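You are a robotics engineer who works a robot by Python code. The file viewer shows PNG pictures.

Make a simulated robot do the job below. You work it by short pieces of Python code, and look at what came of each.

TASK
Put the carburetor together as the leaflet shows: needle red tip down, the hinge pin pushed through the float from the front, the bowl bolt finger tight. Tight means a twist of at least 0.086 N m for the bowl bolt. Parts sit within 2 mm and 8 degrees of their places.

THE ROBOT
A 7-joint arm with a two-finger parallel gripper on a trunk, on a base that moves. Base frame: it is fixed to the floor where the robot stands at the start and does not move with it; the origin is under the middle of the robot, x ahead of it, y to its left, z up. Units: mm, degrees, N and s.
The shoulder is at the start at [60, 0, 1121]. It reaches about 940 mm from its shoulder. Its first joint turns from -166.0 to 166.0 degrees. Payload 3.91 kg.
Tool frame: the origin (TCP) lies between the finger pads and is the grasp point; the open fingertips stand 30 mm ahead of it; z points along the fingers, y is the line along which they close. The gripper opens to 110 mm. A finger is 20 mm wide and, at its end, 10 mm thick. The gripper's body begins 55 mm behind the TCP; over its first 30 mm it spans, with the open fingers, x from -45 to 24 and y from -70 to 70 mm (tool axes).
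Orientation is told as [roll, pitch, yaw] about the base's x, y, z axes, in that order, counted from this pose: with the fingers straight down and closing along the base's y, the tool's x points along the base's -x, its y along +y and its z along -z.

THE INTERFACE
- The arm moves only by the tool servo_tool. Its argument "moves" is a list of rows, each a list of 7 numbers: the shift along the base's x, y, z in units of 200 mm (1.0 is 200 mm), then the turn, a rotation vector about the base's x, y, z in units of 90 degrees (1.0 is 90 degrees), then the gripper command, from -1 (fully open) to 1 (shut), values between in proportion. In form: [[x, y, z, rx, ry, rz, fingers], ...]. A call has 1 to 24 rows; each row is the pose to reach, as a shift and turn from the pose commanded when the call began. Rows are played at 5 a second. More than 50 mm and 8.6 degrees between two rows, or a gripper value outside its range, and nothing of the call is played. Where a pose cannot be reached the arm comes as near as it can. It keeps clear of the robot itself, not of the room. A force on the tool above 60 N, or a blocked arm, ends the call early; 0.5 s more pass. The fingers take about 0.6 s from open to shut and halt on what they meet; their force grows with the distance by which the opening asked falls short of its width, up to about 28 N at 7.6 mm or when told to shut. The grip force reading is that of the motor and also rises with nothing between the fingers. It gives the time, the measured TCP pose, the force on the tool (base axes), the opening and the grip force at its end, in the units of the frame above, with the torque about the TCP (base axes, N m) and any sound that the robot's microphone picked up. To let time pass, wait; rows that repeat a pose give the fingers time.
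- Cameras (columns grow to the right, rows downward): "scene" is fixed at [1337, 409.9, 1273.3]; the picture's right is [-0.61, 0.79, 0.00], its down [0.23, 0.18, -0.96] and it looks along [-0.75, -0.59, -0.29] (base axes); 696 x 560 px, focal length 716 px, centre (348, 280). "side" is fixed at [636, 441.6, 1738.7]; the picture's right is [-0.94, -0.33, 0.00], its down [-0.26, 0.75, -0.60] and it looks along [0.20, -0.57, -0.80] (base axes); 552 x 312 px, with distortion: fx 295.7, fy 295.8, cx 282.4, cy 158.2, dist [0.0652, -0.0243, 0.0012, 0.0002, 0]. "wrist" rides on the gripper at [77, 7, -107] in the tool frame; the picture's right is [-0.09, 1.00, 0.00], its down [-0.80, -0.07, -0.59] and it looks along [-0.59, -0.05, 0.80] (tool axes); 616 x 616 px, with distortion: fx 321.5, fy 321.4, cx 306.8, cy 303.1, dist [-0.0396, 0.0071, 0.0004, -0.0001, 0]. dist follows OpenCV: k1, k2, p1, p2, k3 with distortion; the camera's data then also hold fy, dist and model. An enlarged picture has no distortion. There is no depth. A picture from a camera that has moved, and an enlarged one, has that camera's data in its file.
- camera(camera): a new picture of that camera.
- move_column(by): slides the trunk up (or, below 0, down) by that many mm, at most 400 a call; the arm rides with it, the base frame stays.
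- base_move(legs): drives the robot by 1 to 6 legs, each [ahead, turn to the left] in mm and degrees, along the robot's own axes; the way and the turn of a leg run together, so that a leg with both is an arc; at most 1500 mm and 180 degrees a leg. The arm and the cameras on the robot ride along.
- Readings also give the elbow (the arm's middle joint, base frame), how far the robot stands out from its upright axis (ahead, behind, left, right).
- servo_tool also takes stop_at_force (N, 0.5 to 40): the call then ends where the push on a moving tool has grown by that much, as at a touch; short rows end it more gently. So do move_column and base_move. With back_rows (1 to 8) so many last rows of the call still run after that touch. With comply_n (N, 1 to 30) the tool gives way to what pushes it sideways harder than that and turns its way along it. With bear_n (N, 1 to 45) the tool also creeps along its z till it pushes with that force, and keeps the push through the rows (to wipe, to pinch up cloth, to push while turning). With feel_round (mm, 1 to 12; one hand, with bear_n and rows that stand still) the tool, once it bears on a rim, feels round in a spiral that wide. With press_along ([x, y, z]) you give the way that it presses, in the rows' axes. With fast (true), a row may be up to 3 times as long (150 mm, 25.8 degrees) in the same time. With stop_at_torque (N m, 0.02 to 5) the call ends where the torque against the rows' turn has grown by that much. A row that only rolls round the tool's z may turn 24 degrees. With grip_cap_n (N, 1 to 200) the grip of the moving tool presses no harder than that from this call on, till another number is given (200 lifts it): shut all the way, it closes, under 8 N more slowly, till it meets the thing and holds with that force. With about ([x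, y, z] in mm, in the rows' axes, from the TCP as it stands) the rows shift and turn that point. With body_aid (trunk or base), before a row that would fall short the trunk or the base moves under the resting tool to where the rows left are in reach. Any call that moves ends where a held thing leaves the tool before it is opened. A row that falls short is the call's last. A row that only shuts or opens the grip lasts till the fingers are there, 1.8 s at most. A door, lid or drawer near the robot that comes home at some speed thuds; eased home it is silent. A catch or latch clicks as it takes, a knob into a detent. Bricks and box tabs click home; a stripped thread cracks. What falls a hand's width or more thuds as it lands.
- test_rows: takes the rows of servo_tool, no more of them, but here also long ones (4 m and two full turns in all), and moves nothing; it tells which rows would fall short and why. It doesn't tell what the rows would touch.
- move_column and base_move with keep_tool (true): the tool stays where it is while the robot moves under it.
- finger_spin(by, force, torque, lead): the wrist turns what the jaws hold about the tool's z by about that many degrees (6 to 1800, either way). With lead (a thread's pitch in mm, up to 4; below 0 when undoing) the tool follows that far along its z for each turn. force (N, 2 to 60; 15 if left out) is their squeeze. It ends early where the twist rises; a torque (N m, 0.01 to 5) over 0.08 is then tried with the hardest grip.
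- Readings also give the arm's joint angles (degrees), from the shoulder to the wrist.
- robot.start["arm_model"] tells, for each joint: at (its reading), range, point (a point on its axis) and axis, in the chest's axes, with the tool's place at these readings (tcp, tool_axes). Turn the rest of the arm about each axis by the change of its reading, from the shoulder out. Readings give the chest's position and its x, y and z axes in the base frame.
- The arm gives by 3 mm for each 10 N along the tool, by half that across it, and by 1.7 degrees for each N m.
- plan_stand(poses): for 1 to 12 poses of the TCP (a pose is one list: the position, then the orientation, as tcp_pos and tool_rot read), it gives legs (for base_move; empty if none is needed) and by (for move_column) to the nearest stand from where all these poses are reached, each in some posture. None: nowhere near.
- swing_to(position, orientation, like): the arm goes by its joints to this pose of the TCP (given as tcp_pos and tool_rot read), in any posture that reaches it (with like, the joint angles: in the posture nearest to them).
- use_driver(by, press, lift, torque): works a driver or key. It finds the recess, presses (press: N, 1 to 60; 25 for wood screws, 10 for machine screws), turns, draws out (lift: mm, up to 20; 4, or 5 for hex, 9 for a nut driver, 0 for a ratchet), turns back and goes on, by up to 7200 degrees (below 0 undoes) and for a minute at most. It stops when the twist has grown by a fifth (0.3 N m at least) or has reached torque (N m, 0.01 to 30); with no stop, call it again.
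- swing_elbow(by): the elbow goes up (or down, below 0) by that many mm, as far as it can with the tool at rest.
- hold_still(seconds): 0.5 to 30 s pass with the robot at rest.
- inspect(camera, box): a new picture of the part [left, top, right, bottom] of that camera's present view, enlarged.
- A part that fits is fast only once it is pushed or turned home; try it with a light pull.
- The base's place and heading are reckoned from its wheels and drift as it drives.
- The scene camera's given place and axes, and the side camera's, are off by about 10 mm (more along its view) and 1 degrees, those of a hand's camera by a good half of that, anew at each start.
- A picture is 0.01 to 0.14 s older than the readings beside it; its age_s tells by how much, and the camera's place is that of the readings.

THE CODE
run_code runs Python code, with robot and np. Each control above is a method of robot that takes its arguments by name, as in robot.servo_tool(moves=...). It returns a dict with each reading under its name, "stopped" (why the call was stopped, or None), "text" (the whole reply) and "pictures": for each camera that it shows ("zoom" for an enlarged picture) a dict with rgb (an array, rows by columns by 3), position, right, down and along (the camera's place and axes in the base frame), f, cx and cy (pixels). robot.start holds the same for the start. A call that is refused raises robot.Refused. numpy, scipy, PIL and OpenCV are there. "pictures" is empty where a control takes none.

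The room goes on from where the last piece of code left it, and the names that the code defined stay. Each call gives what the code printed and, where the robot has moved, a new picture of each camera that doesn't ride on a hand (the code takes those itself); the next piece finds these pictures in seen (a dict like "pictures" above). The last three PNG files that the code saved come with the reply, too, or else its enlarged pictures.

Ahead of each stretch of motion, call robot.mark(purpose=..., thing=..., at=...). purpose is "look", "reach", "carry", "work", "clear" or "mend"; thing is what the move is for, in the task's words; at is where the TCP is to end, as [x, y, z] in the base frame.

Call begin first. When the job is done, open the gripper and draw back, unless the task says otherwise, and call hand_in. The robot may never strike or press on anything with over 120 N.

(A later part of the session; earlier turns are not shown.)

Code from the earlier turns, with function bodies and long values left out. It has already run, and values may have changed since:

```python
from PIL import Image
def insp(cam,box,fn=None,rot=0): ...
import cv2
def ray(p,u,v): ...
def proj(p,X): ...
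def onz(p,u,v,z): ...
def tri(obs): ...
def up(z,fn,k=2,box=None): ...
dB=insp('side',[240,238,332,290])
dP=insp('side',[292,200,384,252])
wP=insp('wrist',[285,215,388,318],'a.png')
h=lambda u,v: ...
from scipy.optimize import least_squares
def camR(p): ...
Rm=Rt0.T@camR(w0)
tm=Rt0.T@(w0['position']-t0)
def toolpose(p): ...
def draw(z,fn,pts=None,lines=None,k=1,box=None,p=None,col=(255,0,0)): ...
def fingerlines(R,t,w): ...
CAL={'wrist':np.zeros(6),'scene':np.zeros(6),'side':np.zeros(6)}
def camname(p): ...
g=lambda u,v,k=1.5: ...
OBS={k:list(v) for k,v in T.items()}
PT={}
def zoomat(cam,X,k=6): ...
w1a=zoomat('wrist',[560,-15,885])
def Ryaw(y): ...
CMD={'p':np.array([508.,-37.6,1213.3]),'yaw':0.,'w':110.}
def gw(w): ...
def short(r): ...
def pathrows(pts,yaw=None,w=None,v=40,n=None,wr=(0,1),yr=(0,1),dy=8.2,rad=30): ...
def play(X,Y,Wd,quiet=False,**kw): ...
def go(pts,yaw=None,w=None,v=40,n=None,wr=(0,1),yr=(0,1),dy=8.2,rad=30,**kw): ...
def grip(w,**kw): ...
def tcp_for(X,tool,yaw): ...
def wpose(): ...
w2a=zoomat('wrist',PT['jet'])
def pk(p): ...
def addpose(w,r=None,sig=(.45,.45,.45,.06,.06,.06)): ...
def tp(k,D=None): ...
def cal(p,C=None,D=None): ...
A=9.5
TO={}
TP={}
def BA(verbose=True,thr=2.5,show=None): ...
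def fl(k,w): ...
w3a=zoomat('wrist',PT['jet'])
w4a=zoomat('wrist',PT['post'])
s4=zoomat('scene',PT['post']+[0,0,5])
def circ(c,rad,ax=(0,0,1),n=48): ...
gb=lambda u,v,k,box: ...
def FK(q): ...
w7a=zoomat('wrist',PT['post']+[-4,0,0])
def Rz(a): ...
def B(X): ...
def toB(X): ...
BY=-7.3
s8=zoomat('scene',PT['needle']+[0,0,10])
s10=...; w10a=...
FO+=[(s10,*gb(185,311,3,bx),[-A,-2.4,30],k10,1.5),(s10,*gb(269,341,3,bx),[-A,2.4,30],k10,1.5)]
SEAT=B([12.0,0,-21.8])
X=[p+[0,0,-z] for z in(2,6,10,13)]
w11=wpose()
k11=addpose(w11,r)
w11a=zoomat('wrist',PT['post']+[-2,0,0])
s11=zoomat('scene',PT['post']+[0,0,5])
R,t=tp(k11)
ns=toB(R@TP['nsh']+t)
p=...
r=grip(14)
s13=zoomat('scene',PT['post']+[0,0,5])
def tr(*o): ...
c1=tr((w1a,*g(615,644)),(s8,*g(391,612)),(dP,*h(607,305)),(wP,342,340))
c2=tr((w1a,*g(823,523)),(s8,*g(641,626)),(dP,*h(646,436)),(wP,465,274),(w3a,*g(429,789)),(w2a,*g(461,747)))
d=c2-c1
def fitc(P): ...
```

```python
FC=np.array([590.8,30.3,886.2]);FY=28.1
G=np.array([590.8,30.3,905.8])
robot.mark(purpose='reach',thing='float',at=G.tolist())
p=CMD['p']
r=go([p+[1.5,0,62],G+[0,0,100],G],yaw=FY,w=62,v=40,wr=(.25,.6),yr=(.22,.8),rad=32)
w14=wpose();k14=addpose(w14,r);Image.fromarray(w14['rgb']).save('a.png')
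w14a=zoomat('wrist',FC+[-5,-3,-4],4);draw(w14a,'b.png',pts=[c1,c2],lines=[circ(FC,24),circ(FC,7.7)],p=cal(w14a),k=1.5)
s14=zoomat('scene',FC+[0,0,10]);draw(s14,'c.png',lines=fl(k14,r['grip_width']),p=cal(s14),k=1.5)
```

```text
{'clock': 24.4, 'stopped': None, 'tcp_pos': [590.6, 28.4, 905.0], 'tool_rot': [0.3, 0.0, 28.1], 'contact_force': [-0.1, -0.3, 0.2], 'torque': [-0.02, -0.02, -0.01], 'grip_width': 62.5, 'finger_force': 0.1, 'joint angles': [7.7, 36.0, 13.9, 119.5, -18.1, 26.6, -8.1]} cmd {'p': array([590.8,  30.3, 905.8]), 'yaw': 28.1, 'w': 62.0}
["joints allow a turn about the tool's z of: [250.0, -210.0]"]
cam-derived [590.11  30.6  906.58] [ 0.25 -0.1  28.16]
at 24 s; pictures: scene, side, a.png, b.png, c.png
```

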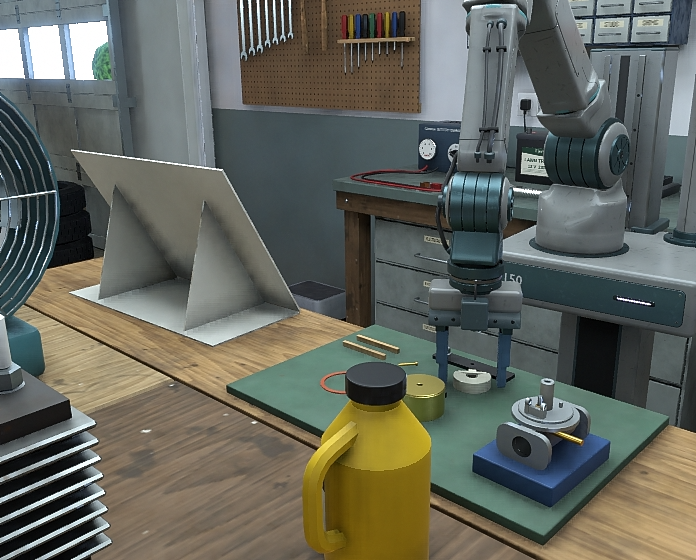

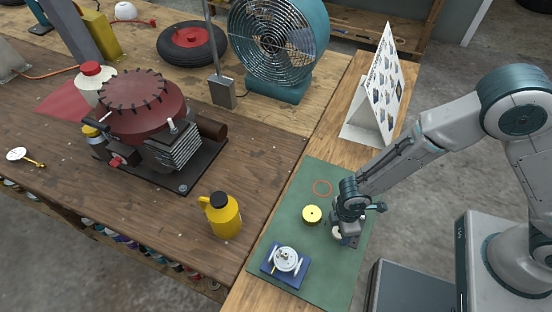

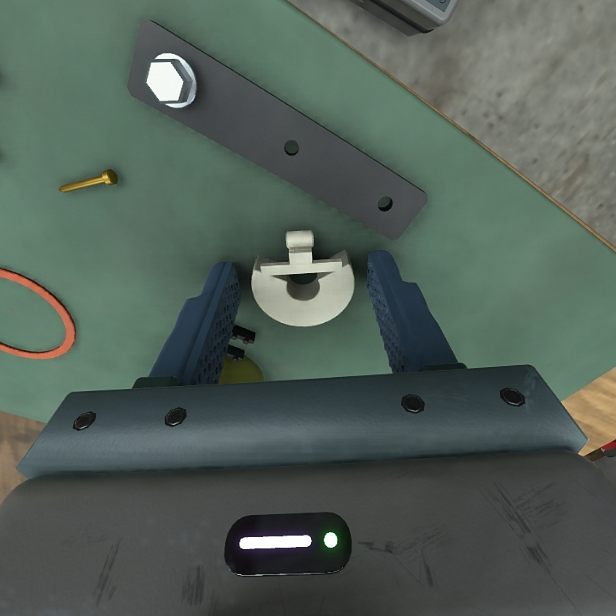

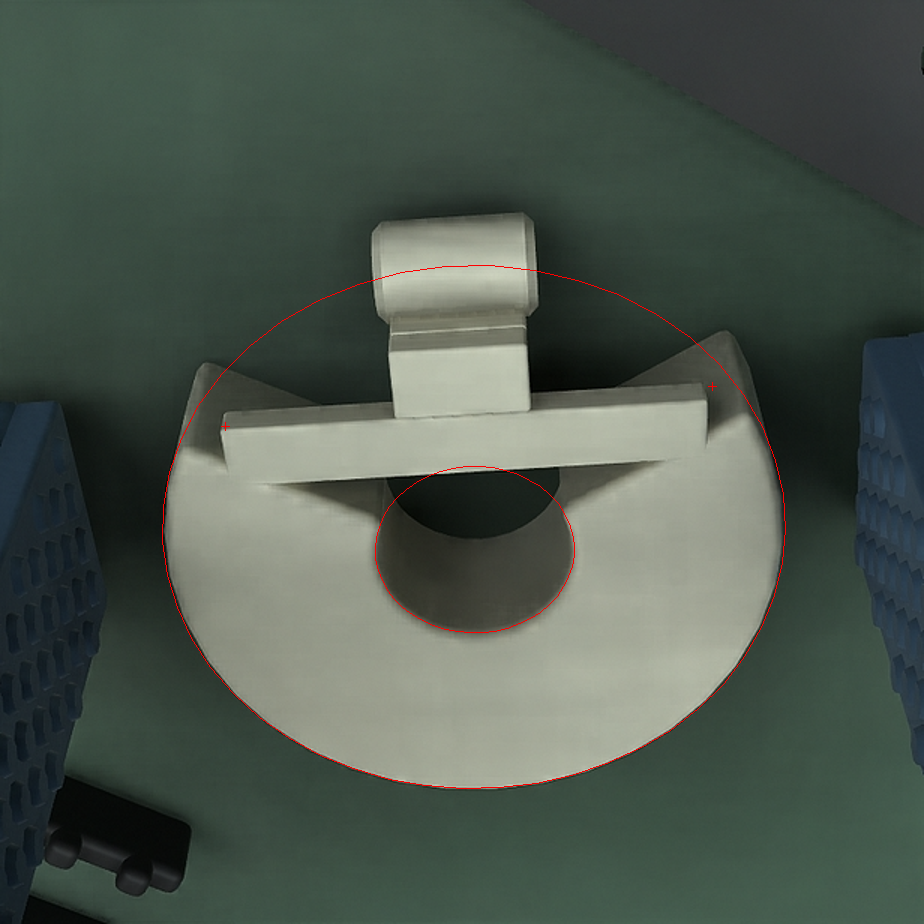

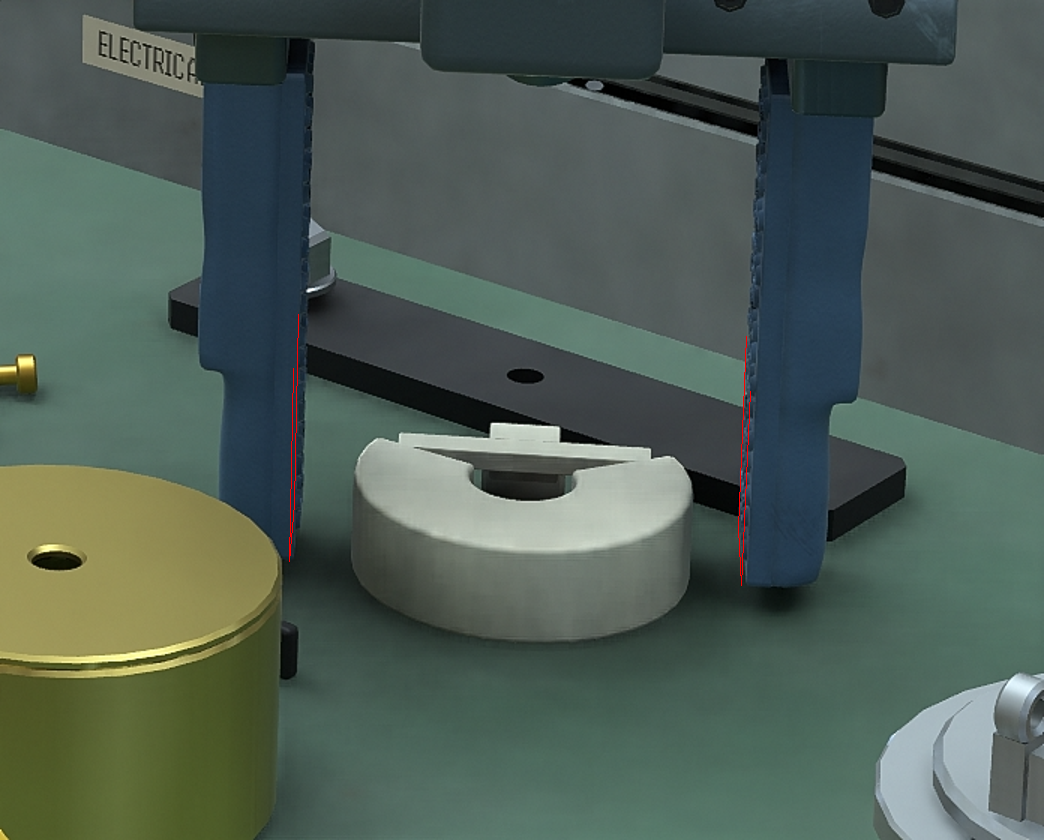

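```python
w14p=zoomat('wrist',(PT['pinhead']+PT['pintip'])/2);draw(w14p,'a.png',k=1.5)
w14b=zoomat('wrist',PT['bolt']);draw(w14b,'b.png',k=1.5)
w14r=insp('wrist',[0,260,105,365])
r=grip(0,grip_cap_n=12)
w15=wpose();k15=addpose(w15,r)
w15a=zoomat('wrist',FC+[-5,-3,-4],5);draw(w15a,'c.png',k=1.5)
s15=zoomat('scene',FC+[0,0,10])
```

```text
{'clock': 25.6, 'stopped': None, 'tcp_pos': [591.2, 29.3, 906.7], 'tool_rot': [0.2, 0.0, 28.1], 'contact_force': [0.6, 0.6, -0.3], 'torque': [0.0, -0.04, -0.02], 'grip_width': 47.2, 'finger_force': 10.7, 'joint angles': [7.7, 35.9, 13.9, 119.4, -18.1, 26.7, -8.1]} cmd {'p': array([590.8,  30.3, 905.8]), 'yaw': 28.1, 'w': 0.0}
['mean force: [-0.25, -0.17, 0.25]', "joints allow a turn about the tool's z of: [250.0, -210.0]"]
cam-derived [589.83  28.48 906.22] [ 0.06  0.04 28.  ]
at 26 s; pictures: scene, side, a.png, b.png, c.png
```

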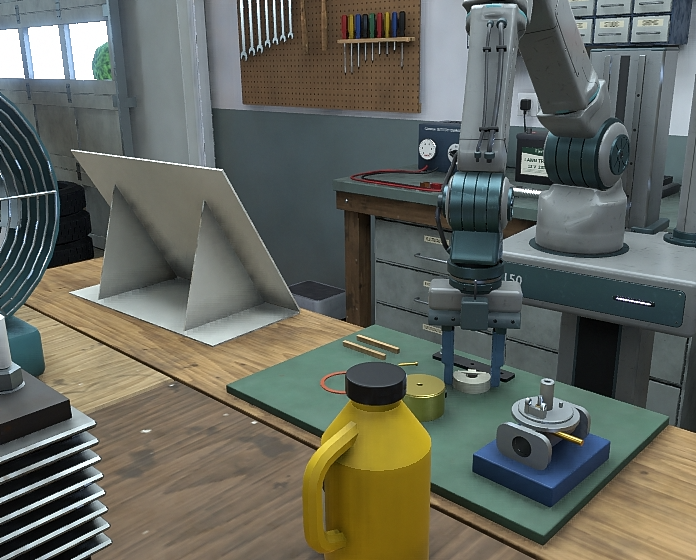

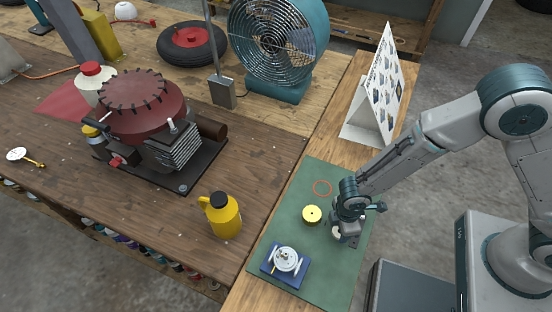

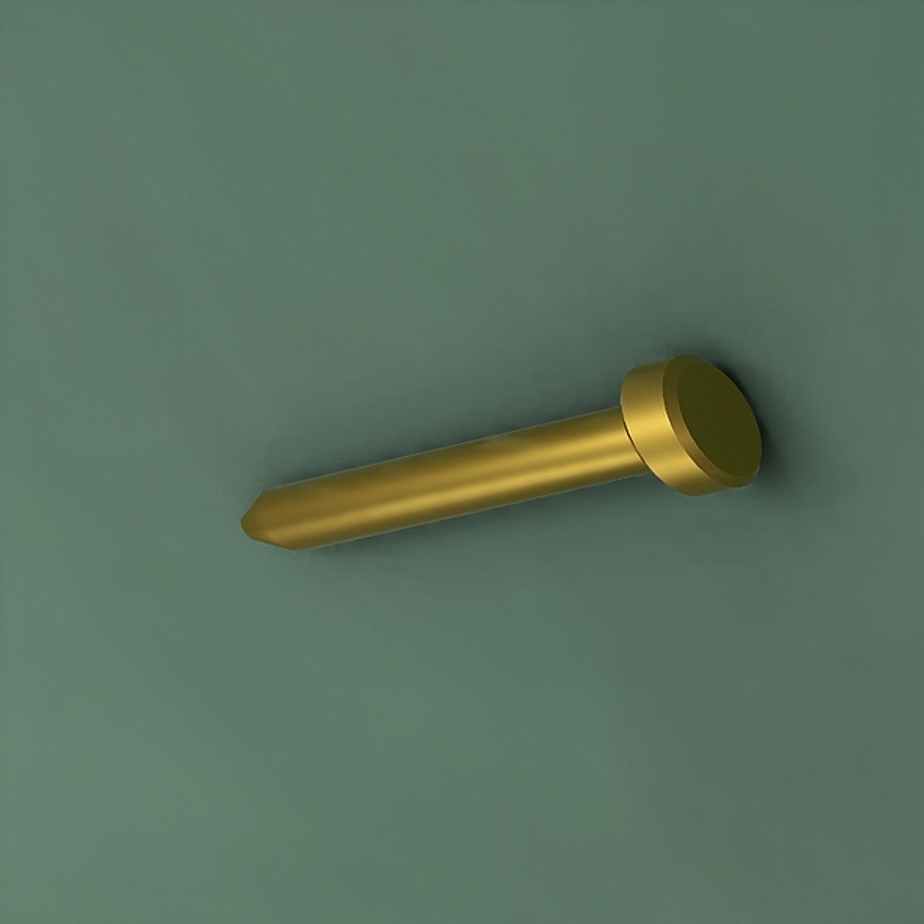

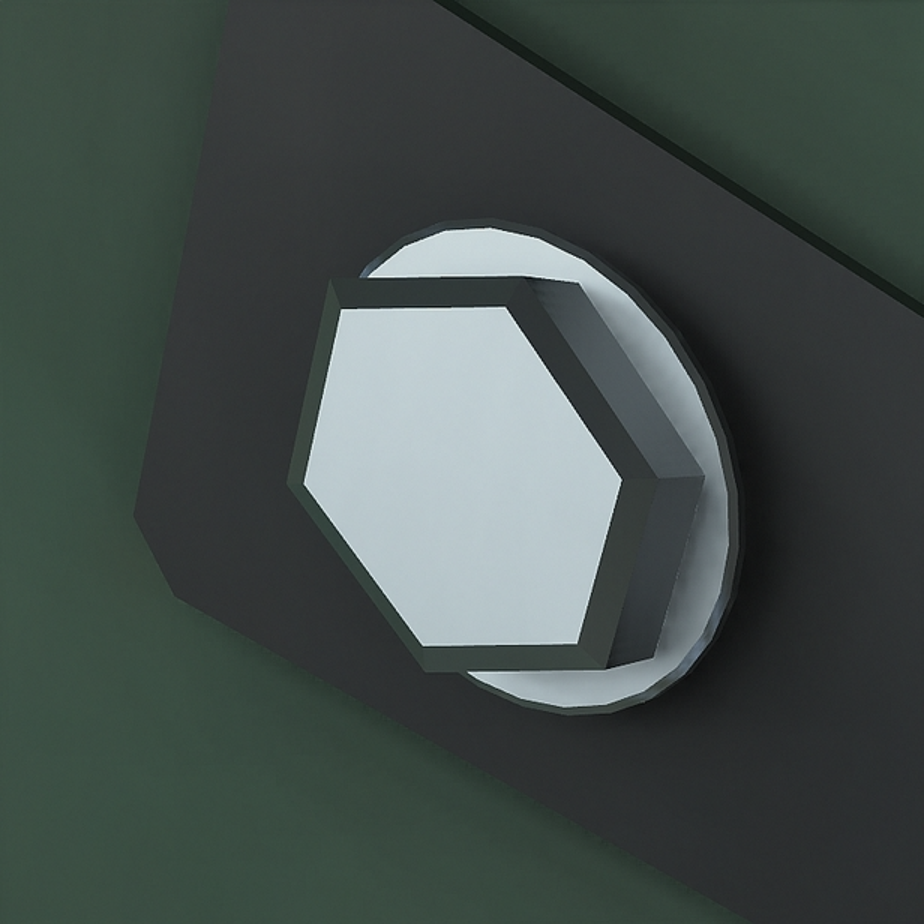

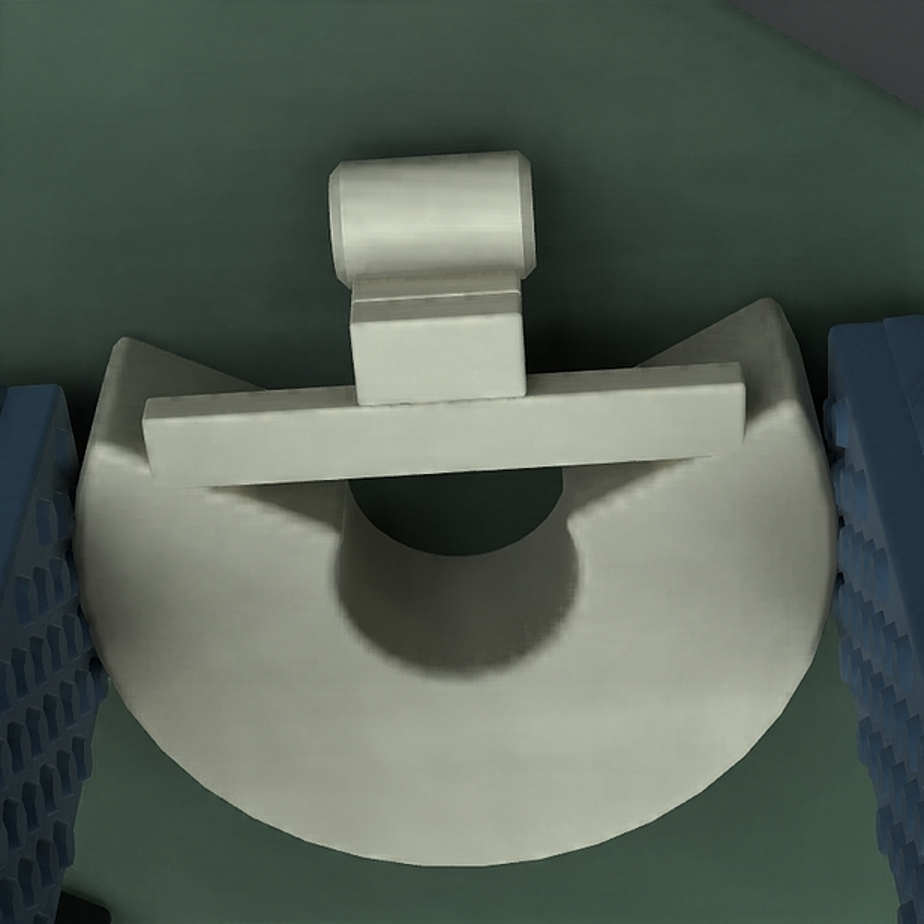

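```python
OBS['bolt'].append((w14b,*g(461,481)));OBS['pinhead'].append((w14p,*g(692,426),1.5));OBS['pintip'].append((w14p,*g(253,525),2))
BA(show=['post','pinhead','pintip','bolt'],thr=4)
def toolcam(p):
    c=CAL['wrist'];R2=Rm@cv2.Rodrigues(np.radians(c[3:]))[0]
    q={k:v for k,v in p.items() if k[0]!='_'};q['position']=tm+Rm@c[:3];q['right'],q['down'],q['along']=R2.T;return q
tc=toolcam(w15a);zt=tp(k14)[1][2]-886.2;print('zt',zt)
for z in (zt,zt+.5):
    print(fitc([onz(tc,*g(*uv),z) for uv in[(97,652),(162,750),(254,819),(363,858),(482,866),(599,843),(702,792),(779,715),(824,619)]]))
a,b=[onz(tc,*g(*uv),zt) for uv in[(142,420),(746,382)]];print(a,b,np.degrees(np.arctan2(b[0]-a[0],b[1]-a[1])))
a,b=[onz(tc,*g(*uv),zt) for uv in[(205,487),(700,457)]];print(a,b,np.degrees(np.arctan2(b[0]-a[0],b[1]-a[1])))
a,b=[onz(tc,*g(*uv),zt+8.5) for uv in[(330,223),(535,211)]];print('knuckle',a,b)
a,b=[onz(tc,*g(*uv),zt+14.2) for uv in[(123,335),(769,296)]];print('C ends bottom',a,b)
```

```text
finger wrist [-9.5, -55.5, 30] [-0.98 -4.61]
  finger wrist [9.5, 11.6, 30] [-4.87  1.04]
  finger wrist [9.5, 2.65, 30] [-4.33  1.51]
{'wrist': array([-0.02, -4.91,  0.14,  0.17,  0.77, -0.09]), 'scene': array([  3.63,  -2.23, -15.11,  -0.38,  -0.1 ,   0.88]), 'side': array([ 0.4 , -0.81,  5.84,  0.07,  0.2 , -0.03])} [0.3  0.32 0.21 0.12 0.1  0.08] rms 0.5175930951725588
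pose [ 733.4   175.82 1001.6 ] [-1.33 -0.77  0.23 -0.   -0.01 -0.02]
pose [732.19 175.25 988.48] [ 0.52 -0.34  0.39  0.    0.    0.01]
pose [589.88  29.59 906.03] [-0.47  0.09  0.24 -0.01 -0.01 -0.  ]
pose [590.51  28.89 906.46] [-0. -0.  0.  0. -0. -0.]
bolt [534.92 -41.1  888.46] [0.37 0.34 0.37]
pintip [593.3  -80.63 873.25] [0.43 0.37 0.41]
pinhead [578.91 -60.54 874.73] [0.4  0.36 0.39]
post [714.8  178.16 967.86] [0.31 0.27 0.29]
tool jetbot [ 5.94  0.19 44.53] [0.14 0.1  0.21]
tool nsh [ 6.02 -0.01 40.33] [0.14 0.1  0.21]
zt 19.832185325895352
(array([-0.73, -0.04, 23.47]), array([-0.01, -0.01,  0.04,  0.03, -0.06, -0.06,  0.08,  0.03, -0.03]))
(array([-1.06, -0.07, 23.57]), array([-0.01, -0.01,  0.04,  0.03, -0.06, -0.06,  0.08,  0.03, -0.03]))
[ 12.08 -17.63  19.83] [11.65 18.2  19.83] -0.6921826407559606
[  7.18 -14.59  19.83] [ 6.77 15.36 19.83] -0.7827050797194575
knuckle [19.84 -5.86 28.33] [19.6   6.48 28.33]
C ends bottom [ 10.55 -20.67  34.03] [ 9.88 21.01 34.03]
at 26 s; pictures: none, as the robot has not moved
```

```python
sc=robot.start['pictures']['scene'];sd=robot.start['pictures']['side']
tr((sc,376,375),(sd,218,199))
FT=np.array([-0.9,-0.05,34.5]);YF=173.4
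G=tcp_for(PT['post'],FT,YF)
p=CMD['p']
X,Y,Wd=pathrows([p+[0,0,75],G+[-25,-30,28],G+[0,0,20],G+[0,0,5]],yaw=YF,v=35,yr=(.1,.97),dy=8.5)
print(len(X));print(np.c_[X,Y])
rows=[[*map(float,(x-CMD['p'])/200),0.,0.,float((y-CMD['yaw'])/90),1] for x,y in zip(X,Y)]
print(robot.test_rows(moves=rows[:24])['text'])
```

```text
[ 925.95  120.94 1038.4 ] [0.78 0.78]
23
[[ 590.8    30.3   907.21   28.1 ]
 [ 590.8    30.3   911.45   28.1 ]
 [ 590.8    30.3   918.51   28.94]
 [ 590.8    30.3   928.39   33.07]
 [ 590.8    30.3   941.1    40.47]
 [ 590.99   30.53  956.53   48.72]
 [ 593.99   34.05  971.97   56.98]
 [ 601.     42.32  983.83   65.23]
 [ 610.51   53.52  990.58   73.48]
 [ 620.51   65.31  995.54   81.73]
 [ 630.52   77.1  1000.5    89.98]
 [ 640.52   88.89 1005.47   98.23]
 [ 650.52  100.67 1010.43  106.48]
 [ 660.53  112.46 1015.39  114.74]
 [ 670.53  124.25 1020.35  122.99]
 [ 680.63  136.16 1024.77  131.24]
 [ 690.96  148.4  1027.31  139.49]
 [ 700.86  160.21 1026.98  147.74]
 [ 708.77  169.7  1024.07  155.99]
 [ 714.3   176.33 1019.43  164.23]
 [ 715.69  178.   1013.    170.45]
 [ 715.69  178.   1008.77  173.23]
 [ 715.69  178.   1007.36  173.4 ]]
every row is in reach
at 26 s; pictures: scene, side
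```

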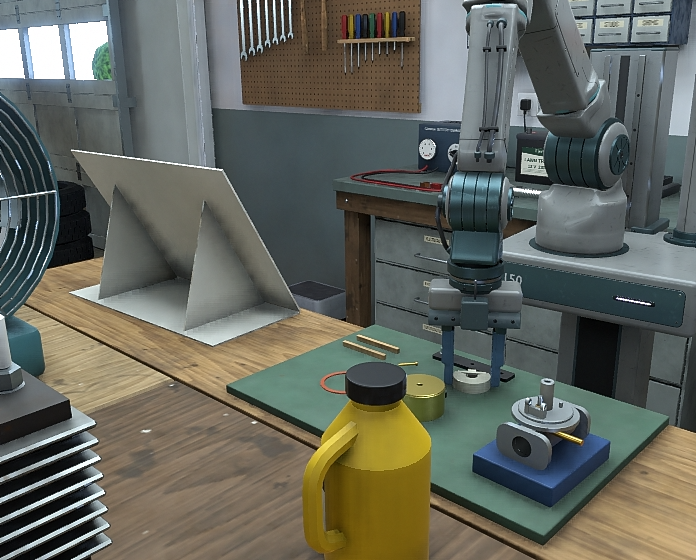

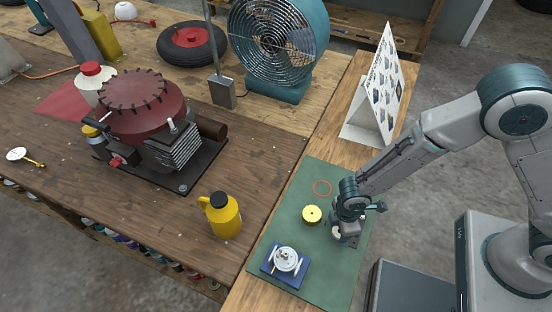

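```python
robot.mark(purpose='carry',thing='float',at=(G-[0,0,24]).tolist())
r=play(X,Y,Wd)
w16=wpose();k16=addpose(w16,r)
def bodylines():
    L=[circ(PT['post'],3.9),circ(B([12,0,-12]),2.0)]+[circ(B([19.8,y,-17.5]),3.3,Rz(BY)@[0,1,0]) for y in(-10,-7,7,10)]
    for s in(-1,1): L.append(B([[22.7,s*6.5,-20.5],[22.7,s*6.5,-29.7],[22.7,s*10.5,-29.7],[22.7,s*10.5,-20.5]]))
    return L
w16a=zoomat('wrist',B([15,0,-5]),5);draw(w16a,'a.png',k=1.5);draw(w16a,'b.png',lines=bodylines(),p=cal(w16a),k=1.5)
s16=zoomat('scene',PT['post']+[0,0,-3]);draw(s16,'c.png',k=1.5)
```

```text
{'clock': 30.6, 'stopped': None, 'tcp_pos': [715.9, 177.9, 1008.2], 'tool_rot': [-0.2, 0.2, 173.4], 'contact_force': [0.3, 0.4, -0.2], 'torque': [-0.01, -0.01, 0.01], 'grip_width': 47.2, 'finger_force': 11.2, 'joint angles': [13.5, 52.3, 52.3, 84.5, -43.7, 64.7, -126.6]} cmd {'p': array([ 715.69,  178.  , 1007.36]), 'yaw': 173.4, 'w': 0.0}
["joints allow a turn about the tool's z of: [360.0, -50.0]"]
cam-derived [ 716.47  177.89 1007.21] [ -0.13   0.13 173.21]
at 31 s; pictures: scene, side, a.png, b.png, c.png
```

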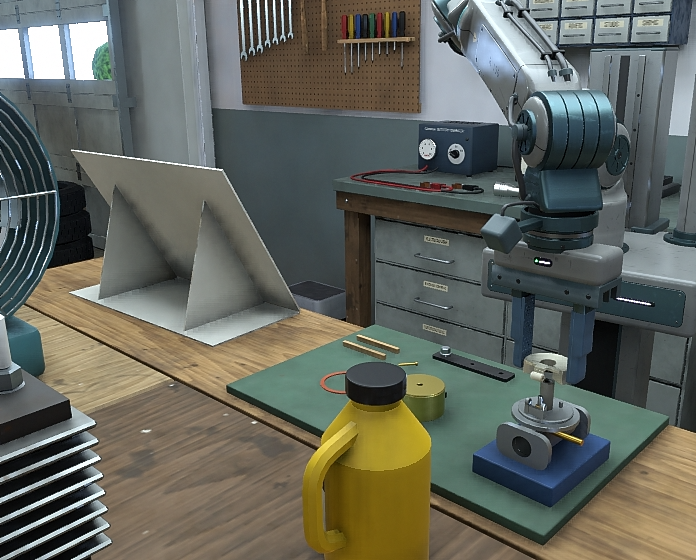

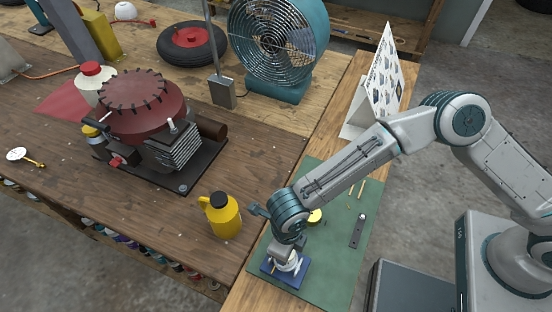

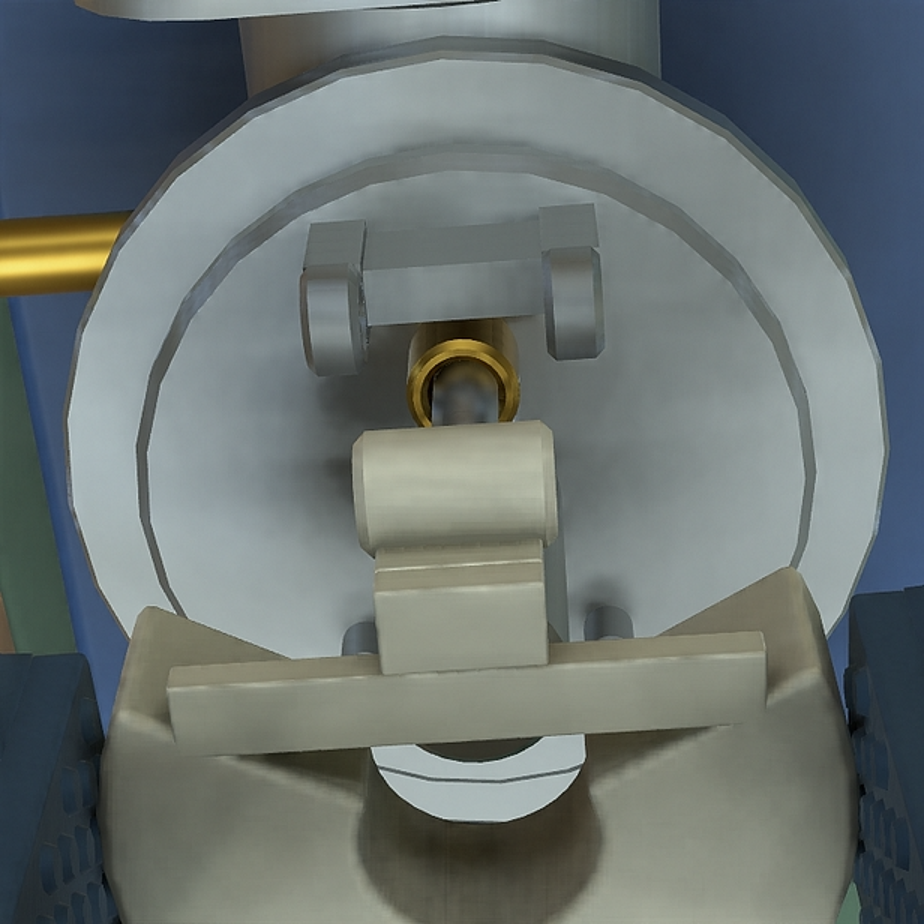

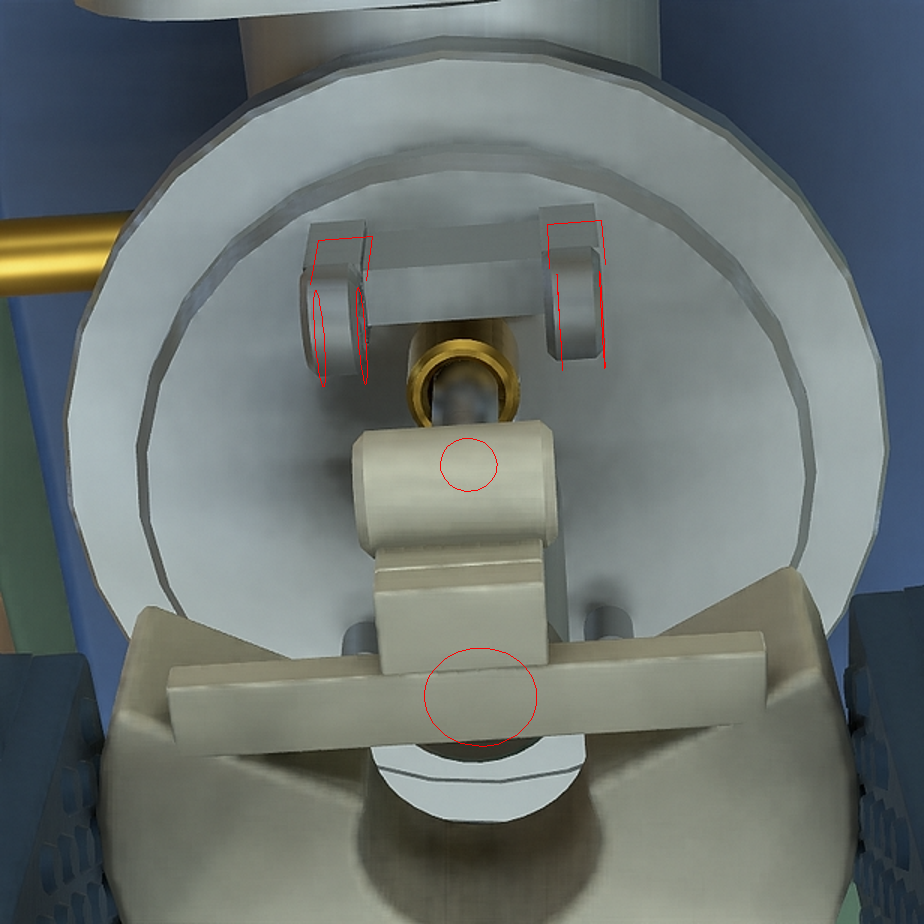

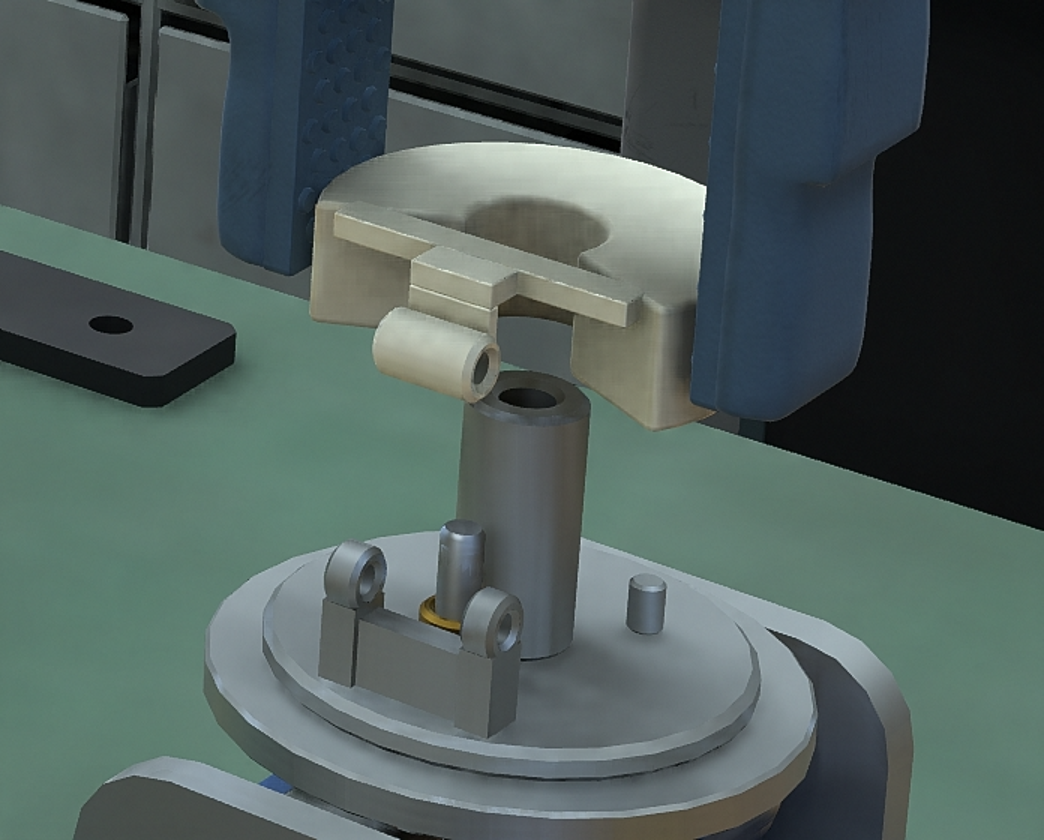

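```python
OBS['pFo']=[(s4,*g(310,738)),(s16,*g(318,676)),(w16a,*g(594,204))]
OBS['pFi']=[(s4,*g(341,749)),(s16,*g(350,686)),(w16a,*g(539,207))]
OBS['pBo']=[(s4,*g(478,799)),(s16,*g(487,736)),(w16a,*g(310,224))]
OBS['pBr']=[(s4,*g(507,781)),(w4a,*g(656,474)),(w10a,*g(690,559)),(w11a,*g(687,499)),(dB,*gb(227,648,9,[205,55]))]
OBS['pFr']=[(w7a,*g(345,555)),(w4a,*g(367,499)),(w10a,*g(363,588)),(w11a,*g(339,531))]
OBS['seat']=[(s10,*gb(546,588,5,[190,330])),(dB,*gb(412,454,9,[205,55])),(w16a,*g(464,393))]
TO['fB']=[(w16a,*g(167,689),k16,1),(s16,*g(628,305),k16,1)]
TO['fF']=[(w16a,*g(767,651),k16,1),(s16,*g(335,213),k16,1)]
TO['kB']=[(w16a,*g(354,493),k16,1.5),(s16,*g(485,370),k16,1)]
FO+=[(s16,*g(290,276),[A,24.1,30],k16,1.5),(s16,*g(690,402),[A,-24.1,30],k16,1.5)]
BA(show=['post'],thr=3)
for k in('seat','pFo','pFi','pBo','pBr','pFr','stop','stop2'): print(k,toB(PT[k]))
R,t=tp(k16)
for k in('fB','fF','kB'): print(k,toB(R@TP[k]+t))
print('centre bottom',toB(R@FT+t))
print('needle top z?',[toB(onz(cal(s16),*g(462,527),PT['post'][2]+z)) for z in(-12,)])
```

```text
finger wrist [-9.5, -55.5, 30] [-1.14 -4.48]
  finger wrist [9.5, 11.6, 30] [-4.93  0.88]
  finger wrist [9.5, 2.65, 30] [-4.37  1.38]
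{'wrist': array([-0.1 , -4.83,  0.14,  0.2 ,  0.8 , -0.08]), 'scene': array([  3.46,  -1.27, -14.46,  -0.33,  -0.08,   0.84]), 'side': array([-0.93, -1.74,  5.87,  0.  ,  0.27, -0.06])} [0.27 0.28 0.2  0.1  0.09 0.07] rms 0.5039850742684271
pose [732.32 175.26 988.43] [ 0.66 -0.33  0.34  0.    0.   -0.01]
pose [589.83  29.66 906.03] [-0.52  0.16  0.24 -0.01 -0.01 -0.  ]
pose [590.51  28.89 906.46] [-0.  0.  0. -0.  0.  0.]
pose [ 715.4   177.79 1008.11] [-0.78 -0.11  0.4  -0.01  0.    0.01]
post [714.97 178.17 967.78] [0.3  0.26 0.27]
tool jetbot [ 5.93  0.19 44.53] [0.14 0.1  0.21]
tool nsh [ 6.01 -0.   40.33] [0.14 0.09 0.2 ]
tool fB [ 11.97 -17.61  19.9 ] [0.2  0.11 0.28]
tool fF [11.54 18.17 19.94] [0.23 0.12 0.32]
tool kB [19.73 -5.8  28.51] [0.22 0.13 0.29]
seat [ 12.23   0.08 -21.67]
pFo [ 22.93 -10.32 -29.59]
pFi [ 23.08  -6.26 -29.35]
pBo [ 23.04  10.69 -29.23]
pBr [ 16.91  10.49 -29.5 ]
pFr [ 16.98 -10.55 -29.6 ]
stop [-11.82   9.9  -23.93]
stop2 [-11.81 -10.02 -23.86]
fB [12.32 17.47 20.51]
fF [ 12.26 -18.31  20.37]
kB [20.22  5.77 11.89]
centre bottom [-0.33 -0.18  5.83]
needle top z? [array([ 11.75,  -0.34, -12.  ])]
at 31 s; pictures: none, as the robot has not moved
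```

```python
BY=-7.15
p=CMD['p']+Rz(BY)@[0,0.4,0]
r=play([p-[0,0,z] for z in(2,5,9,13,17,21)],[YF+.1]*6,[0]*6,stop_at_force=4)
w17=wpose();k17=addpose(w17,r)
w17a=zoomat('wrist',B([15,0,-8]),6);draw(w17a,'a.png',pts=[PT[k] for k in('pFo','pFi','pBo','post')],p=cal(w17a),k=1.5)
s17=zoomat('scene',PT['post']+[0,0,-3]);draw(s17,'c.png',k=3,box=[180,220,480,520])
```

```text
{'clock': 32.2, 'stopped': None, 'tcp_pos': [715.8, 179.3, 986.1], 'tool_rot': [-0.2, 0.1, 173.3], 'contact_force': [0.1, -1.0, 0.0], 'torque': [0.0, -0.01, 0.02], 'grip_width': 47.2, 'finger_force': 10.4, 'joint angles': [12.9, 53.8, 51.0, 85.1, -44.8, 62.7, -125.7]} cmd {'p': array([715.74, 178.4 , 986.36]), 'yaw': 173.5, 'w': 0.0}
["joints allow a turn about the tool's z of: [360.0, -50.0]"]
cam-derived [717.5  178.4  986.73] [ -0.16   0.05 173.26]
at 32 s; pictures: scene, side, a.png, c.png
```

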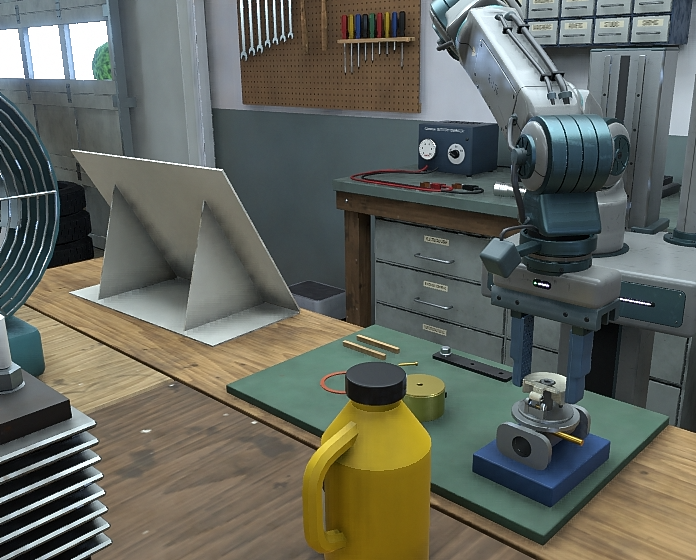

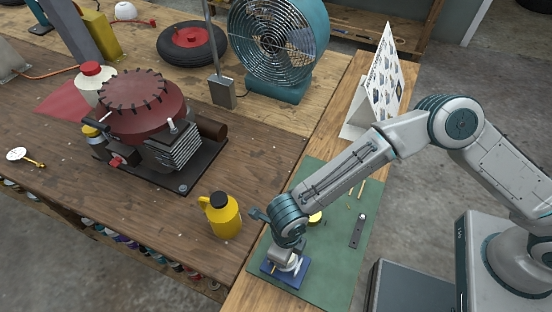

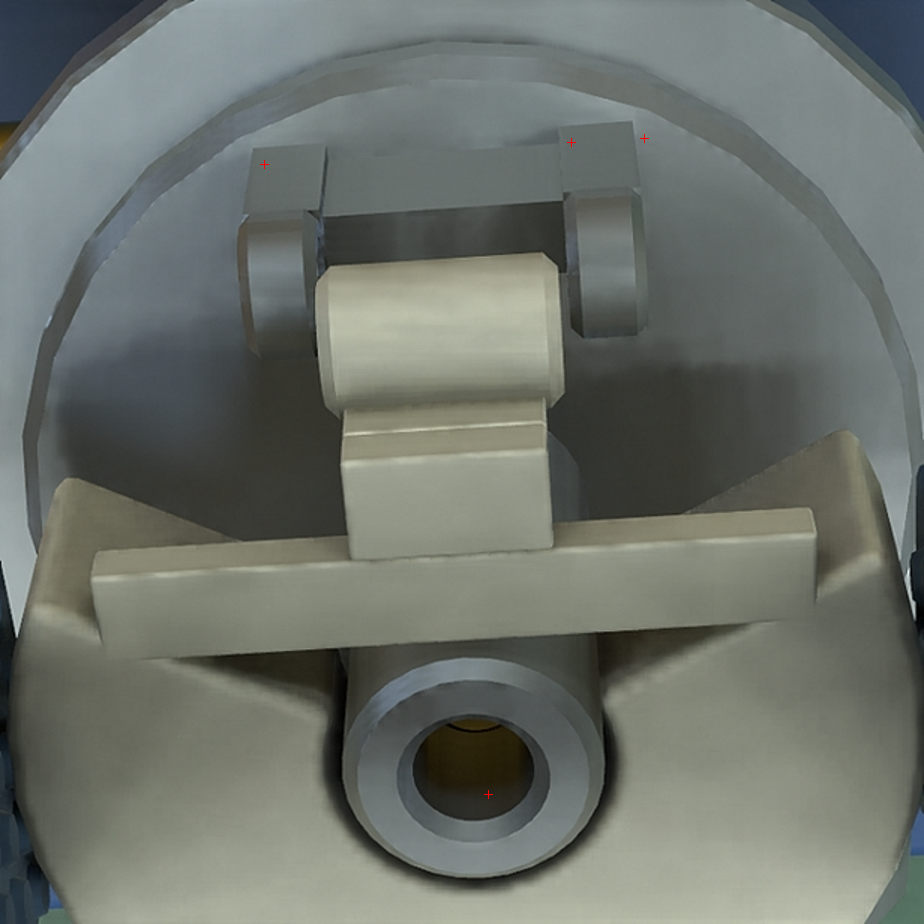

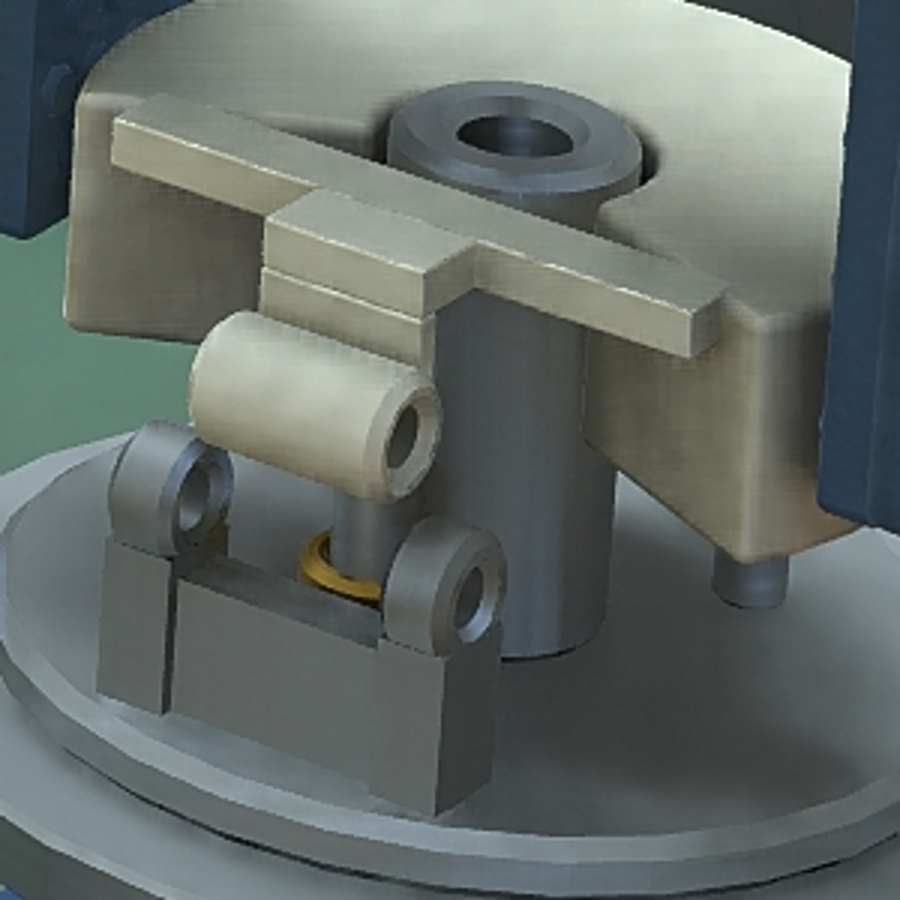

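```python
for k,uv in {'pFo':(632,122),'pFi':(560,126),'pBo':(253,149),'post':(473.5,778)}.items(): OBS[k].append((w17a,*g(*uv)))
bx=[180,220]
TO['fB']+=[(w17a,*g(91,578),k17,1),(s17,*gb(692,312,3,bx),k17,1)]
TO['fF']+=[(w17a,*g(817,532),k17,1),(s17,*gb(113,121,3,bx),k17,1)]
TO['kB']+=[(w17a,*g(318,344),k17,1.5),(s17,*gb(411,436,3,bx),k17,1)]
BA(show=['post'],thr=3)
R,t=tp(k17)
for k in('fB','fF','kB'): print(k,toB(R@TP[k]+t))
kF=onz(toolcam(w17a),*g(563,329),TP['kB'][2]);print('kF',toB(R@kF+t))
print('centre bottom',toB(R@FT+t))
def onby(p,u,v,y):
    o,d=ray(cal(p),u,v);o=toB(o);d=d@Rz(BY);return o+d*(y-o[1])/d[1]
print('ear holes',onby(s17,*gb(478,597,3,bx),10.5),onby(s17,*gb(204,497,3,bx),-6.5))
```

```text
finger wrist [-9.5, -55.5, 30] [-1.24 -4.56]
  finger wrist [9.5, 11.6, 30] [-5.09  0.87]
  finger wrist [9.5, 2.65, 30] [-4.54  1.37]
{'wrist': array([-0.04, -4.85,  0.15,  0.19,  0.78, -0.08]), 'scene': array([  3.29,  -1.17, -14.79,  -0.32,  -0.07,   0.86]), 'side': array([-1.  , -1.61,  5.61,  0.02,  0.27, -0.05])} [0.26 0.28 0.2  0.1  0.09 0.07] rms 0.5038812627691676
pose [589.87  29.65 906.01] [-0.48  0.16  0.22 -0.01 -0.01 -0.  ]
pose [590.51  28.89 906.46] [-0.  0.  0.  0. -0. -0.]
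pose [ 715.48  177.83 1007.97] [-0.7  -0.07  0.26 -0.02  0.    0.  ]
pose [715.98 178.34 986.97] [-0.67 -0.51  0.55  0.01  0.    0.01]
post [715.06 178.24 967.76] [0.28 0.24 0.25]
tool jetbot [ 5.92  0.2  44.55] [0.14 0.1  0.21]
tool nsh [ 6.    0.   40.35] [0.14 0.09 0.2 ]
tool fB [ 12.01 -17.59  19.82] [0.16 0.09 0.23]
tool fF [11.51 18.19 19.97] [0.19 0.1  0.28]
tool kB [19.68 -5.78 28.39] [0.17 0.1  0.25]
fB [12.81 17.96 -0.53]
fF [ 12.57 -17.83  -0.81]
kB [20.57  6.23 -9.13]
kF [20.35 -6.01 -9.17]
centre bottom [  0.04   0.37 -15.29]
ear holes [ 19.93  10.5  -17.48] [ 19.75  -6.5  -17.48]
at 32 s; pictures: none, as the robot has not moved
```

```python
p=CMD['p']+Rz(BY)@[-0.55,-0.15,0]
r=play([p-[0,0,z] for z in(1,3,5,7,8.3)],[YF+.1]*5,[0]*5,stop_at_force=4)
w18=wpose();k18=addpose(w18,r)
w18a=zoomat('wrist',B([15,0,-10]),6);draw(w18a,'a.png',k=1.5)
s18=zoomat('scene',PT['post']+[0,0,-3]);draw(s18,'c.png',k=3,box=[180,220,480,520])
```

```text
{'clock': 33.6, 'stopped': None, 'tcp_pos': [714.5, 177.2, 978.7], 'tool_rot': [-0.2, 0.1, 173.3], 'contact_force': [0.3, 0.1, -0.6], 'torque': [0.02, -0.02, -0.02], 'grip_width': 47.2, 'finger_force': 9.8, 'joint angles': [12.8, 54.3, 50.5, 85.6, -45.2, 61.8, -125.4]} cmd {'p': array([715.18, 178.32, 978.06]), 'yaw': 173.5, 'w': 0.0}
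["joints allow a turn about the tool's z of: [360.0, -50.0]"]
cam-derived [715.33 178.12 978.51] [ -0.27   0.07 173.39]
at 34 s; pictures: scene, side, a.png, c.png
```

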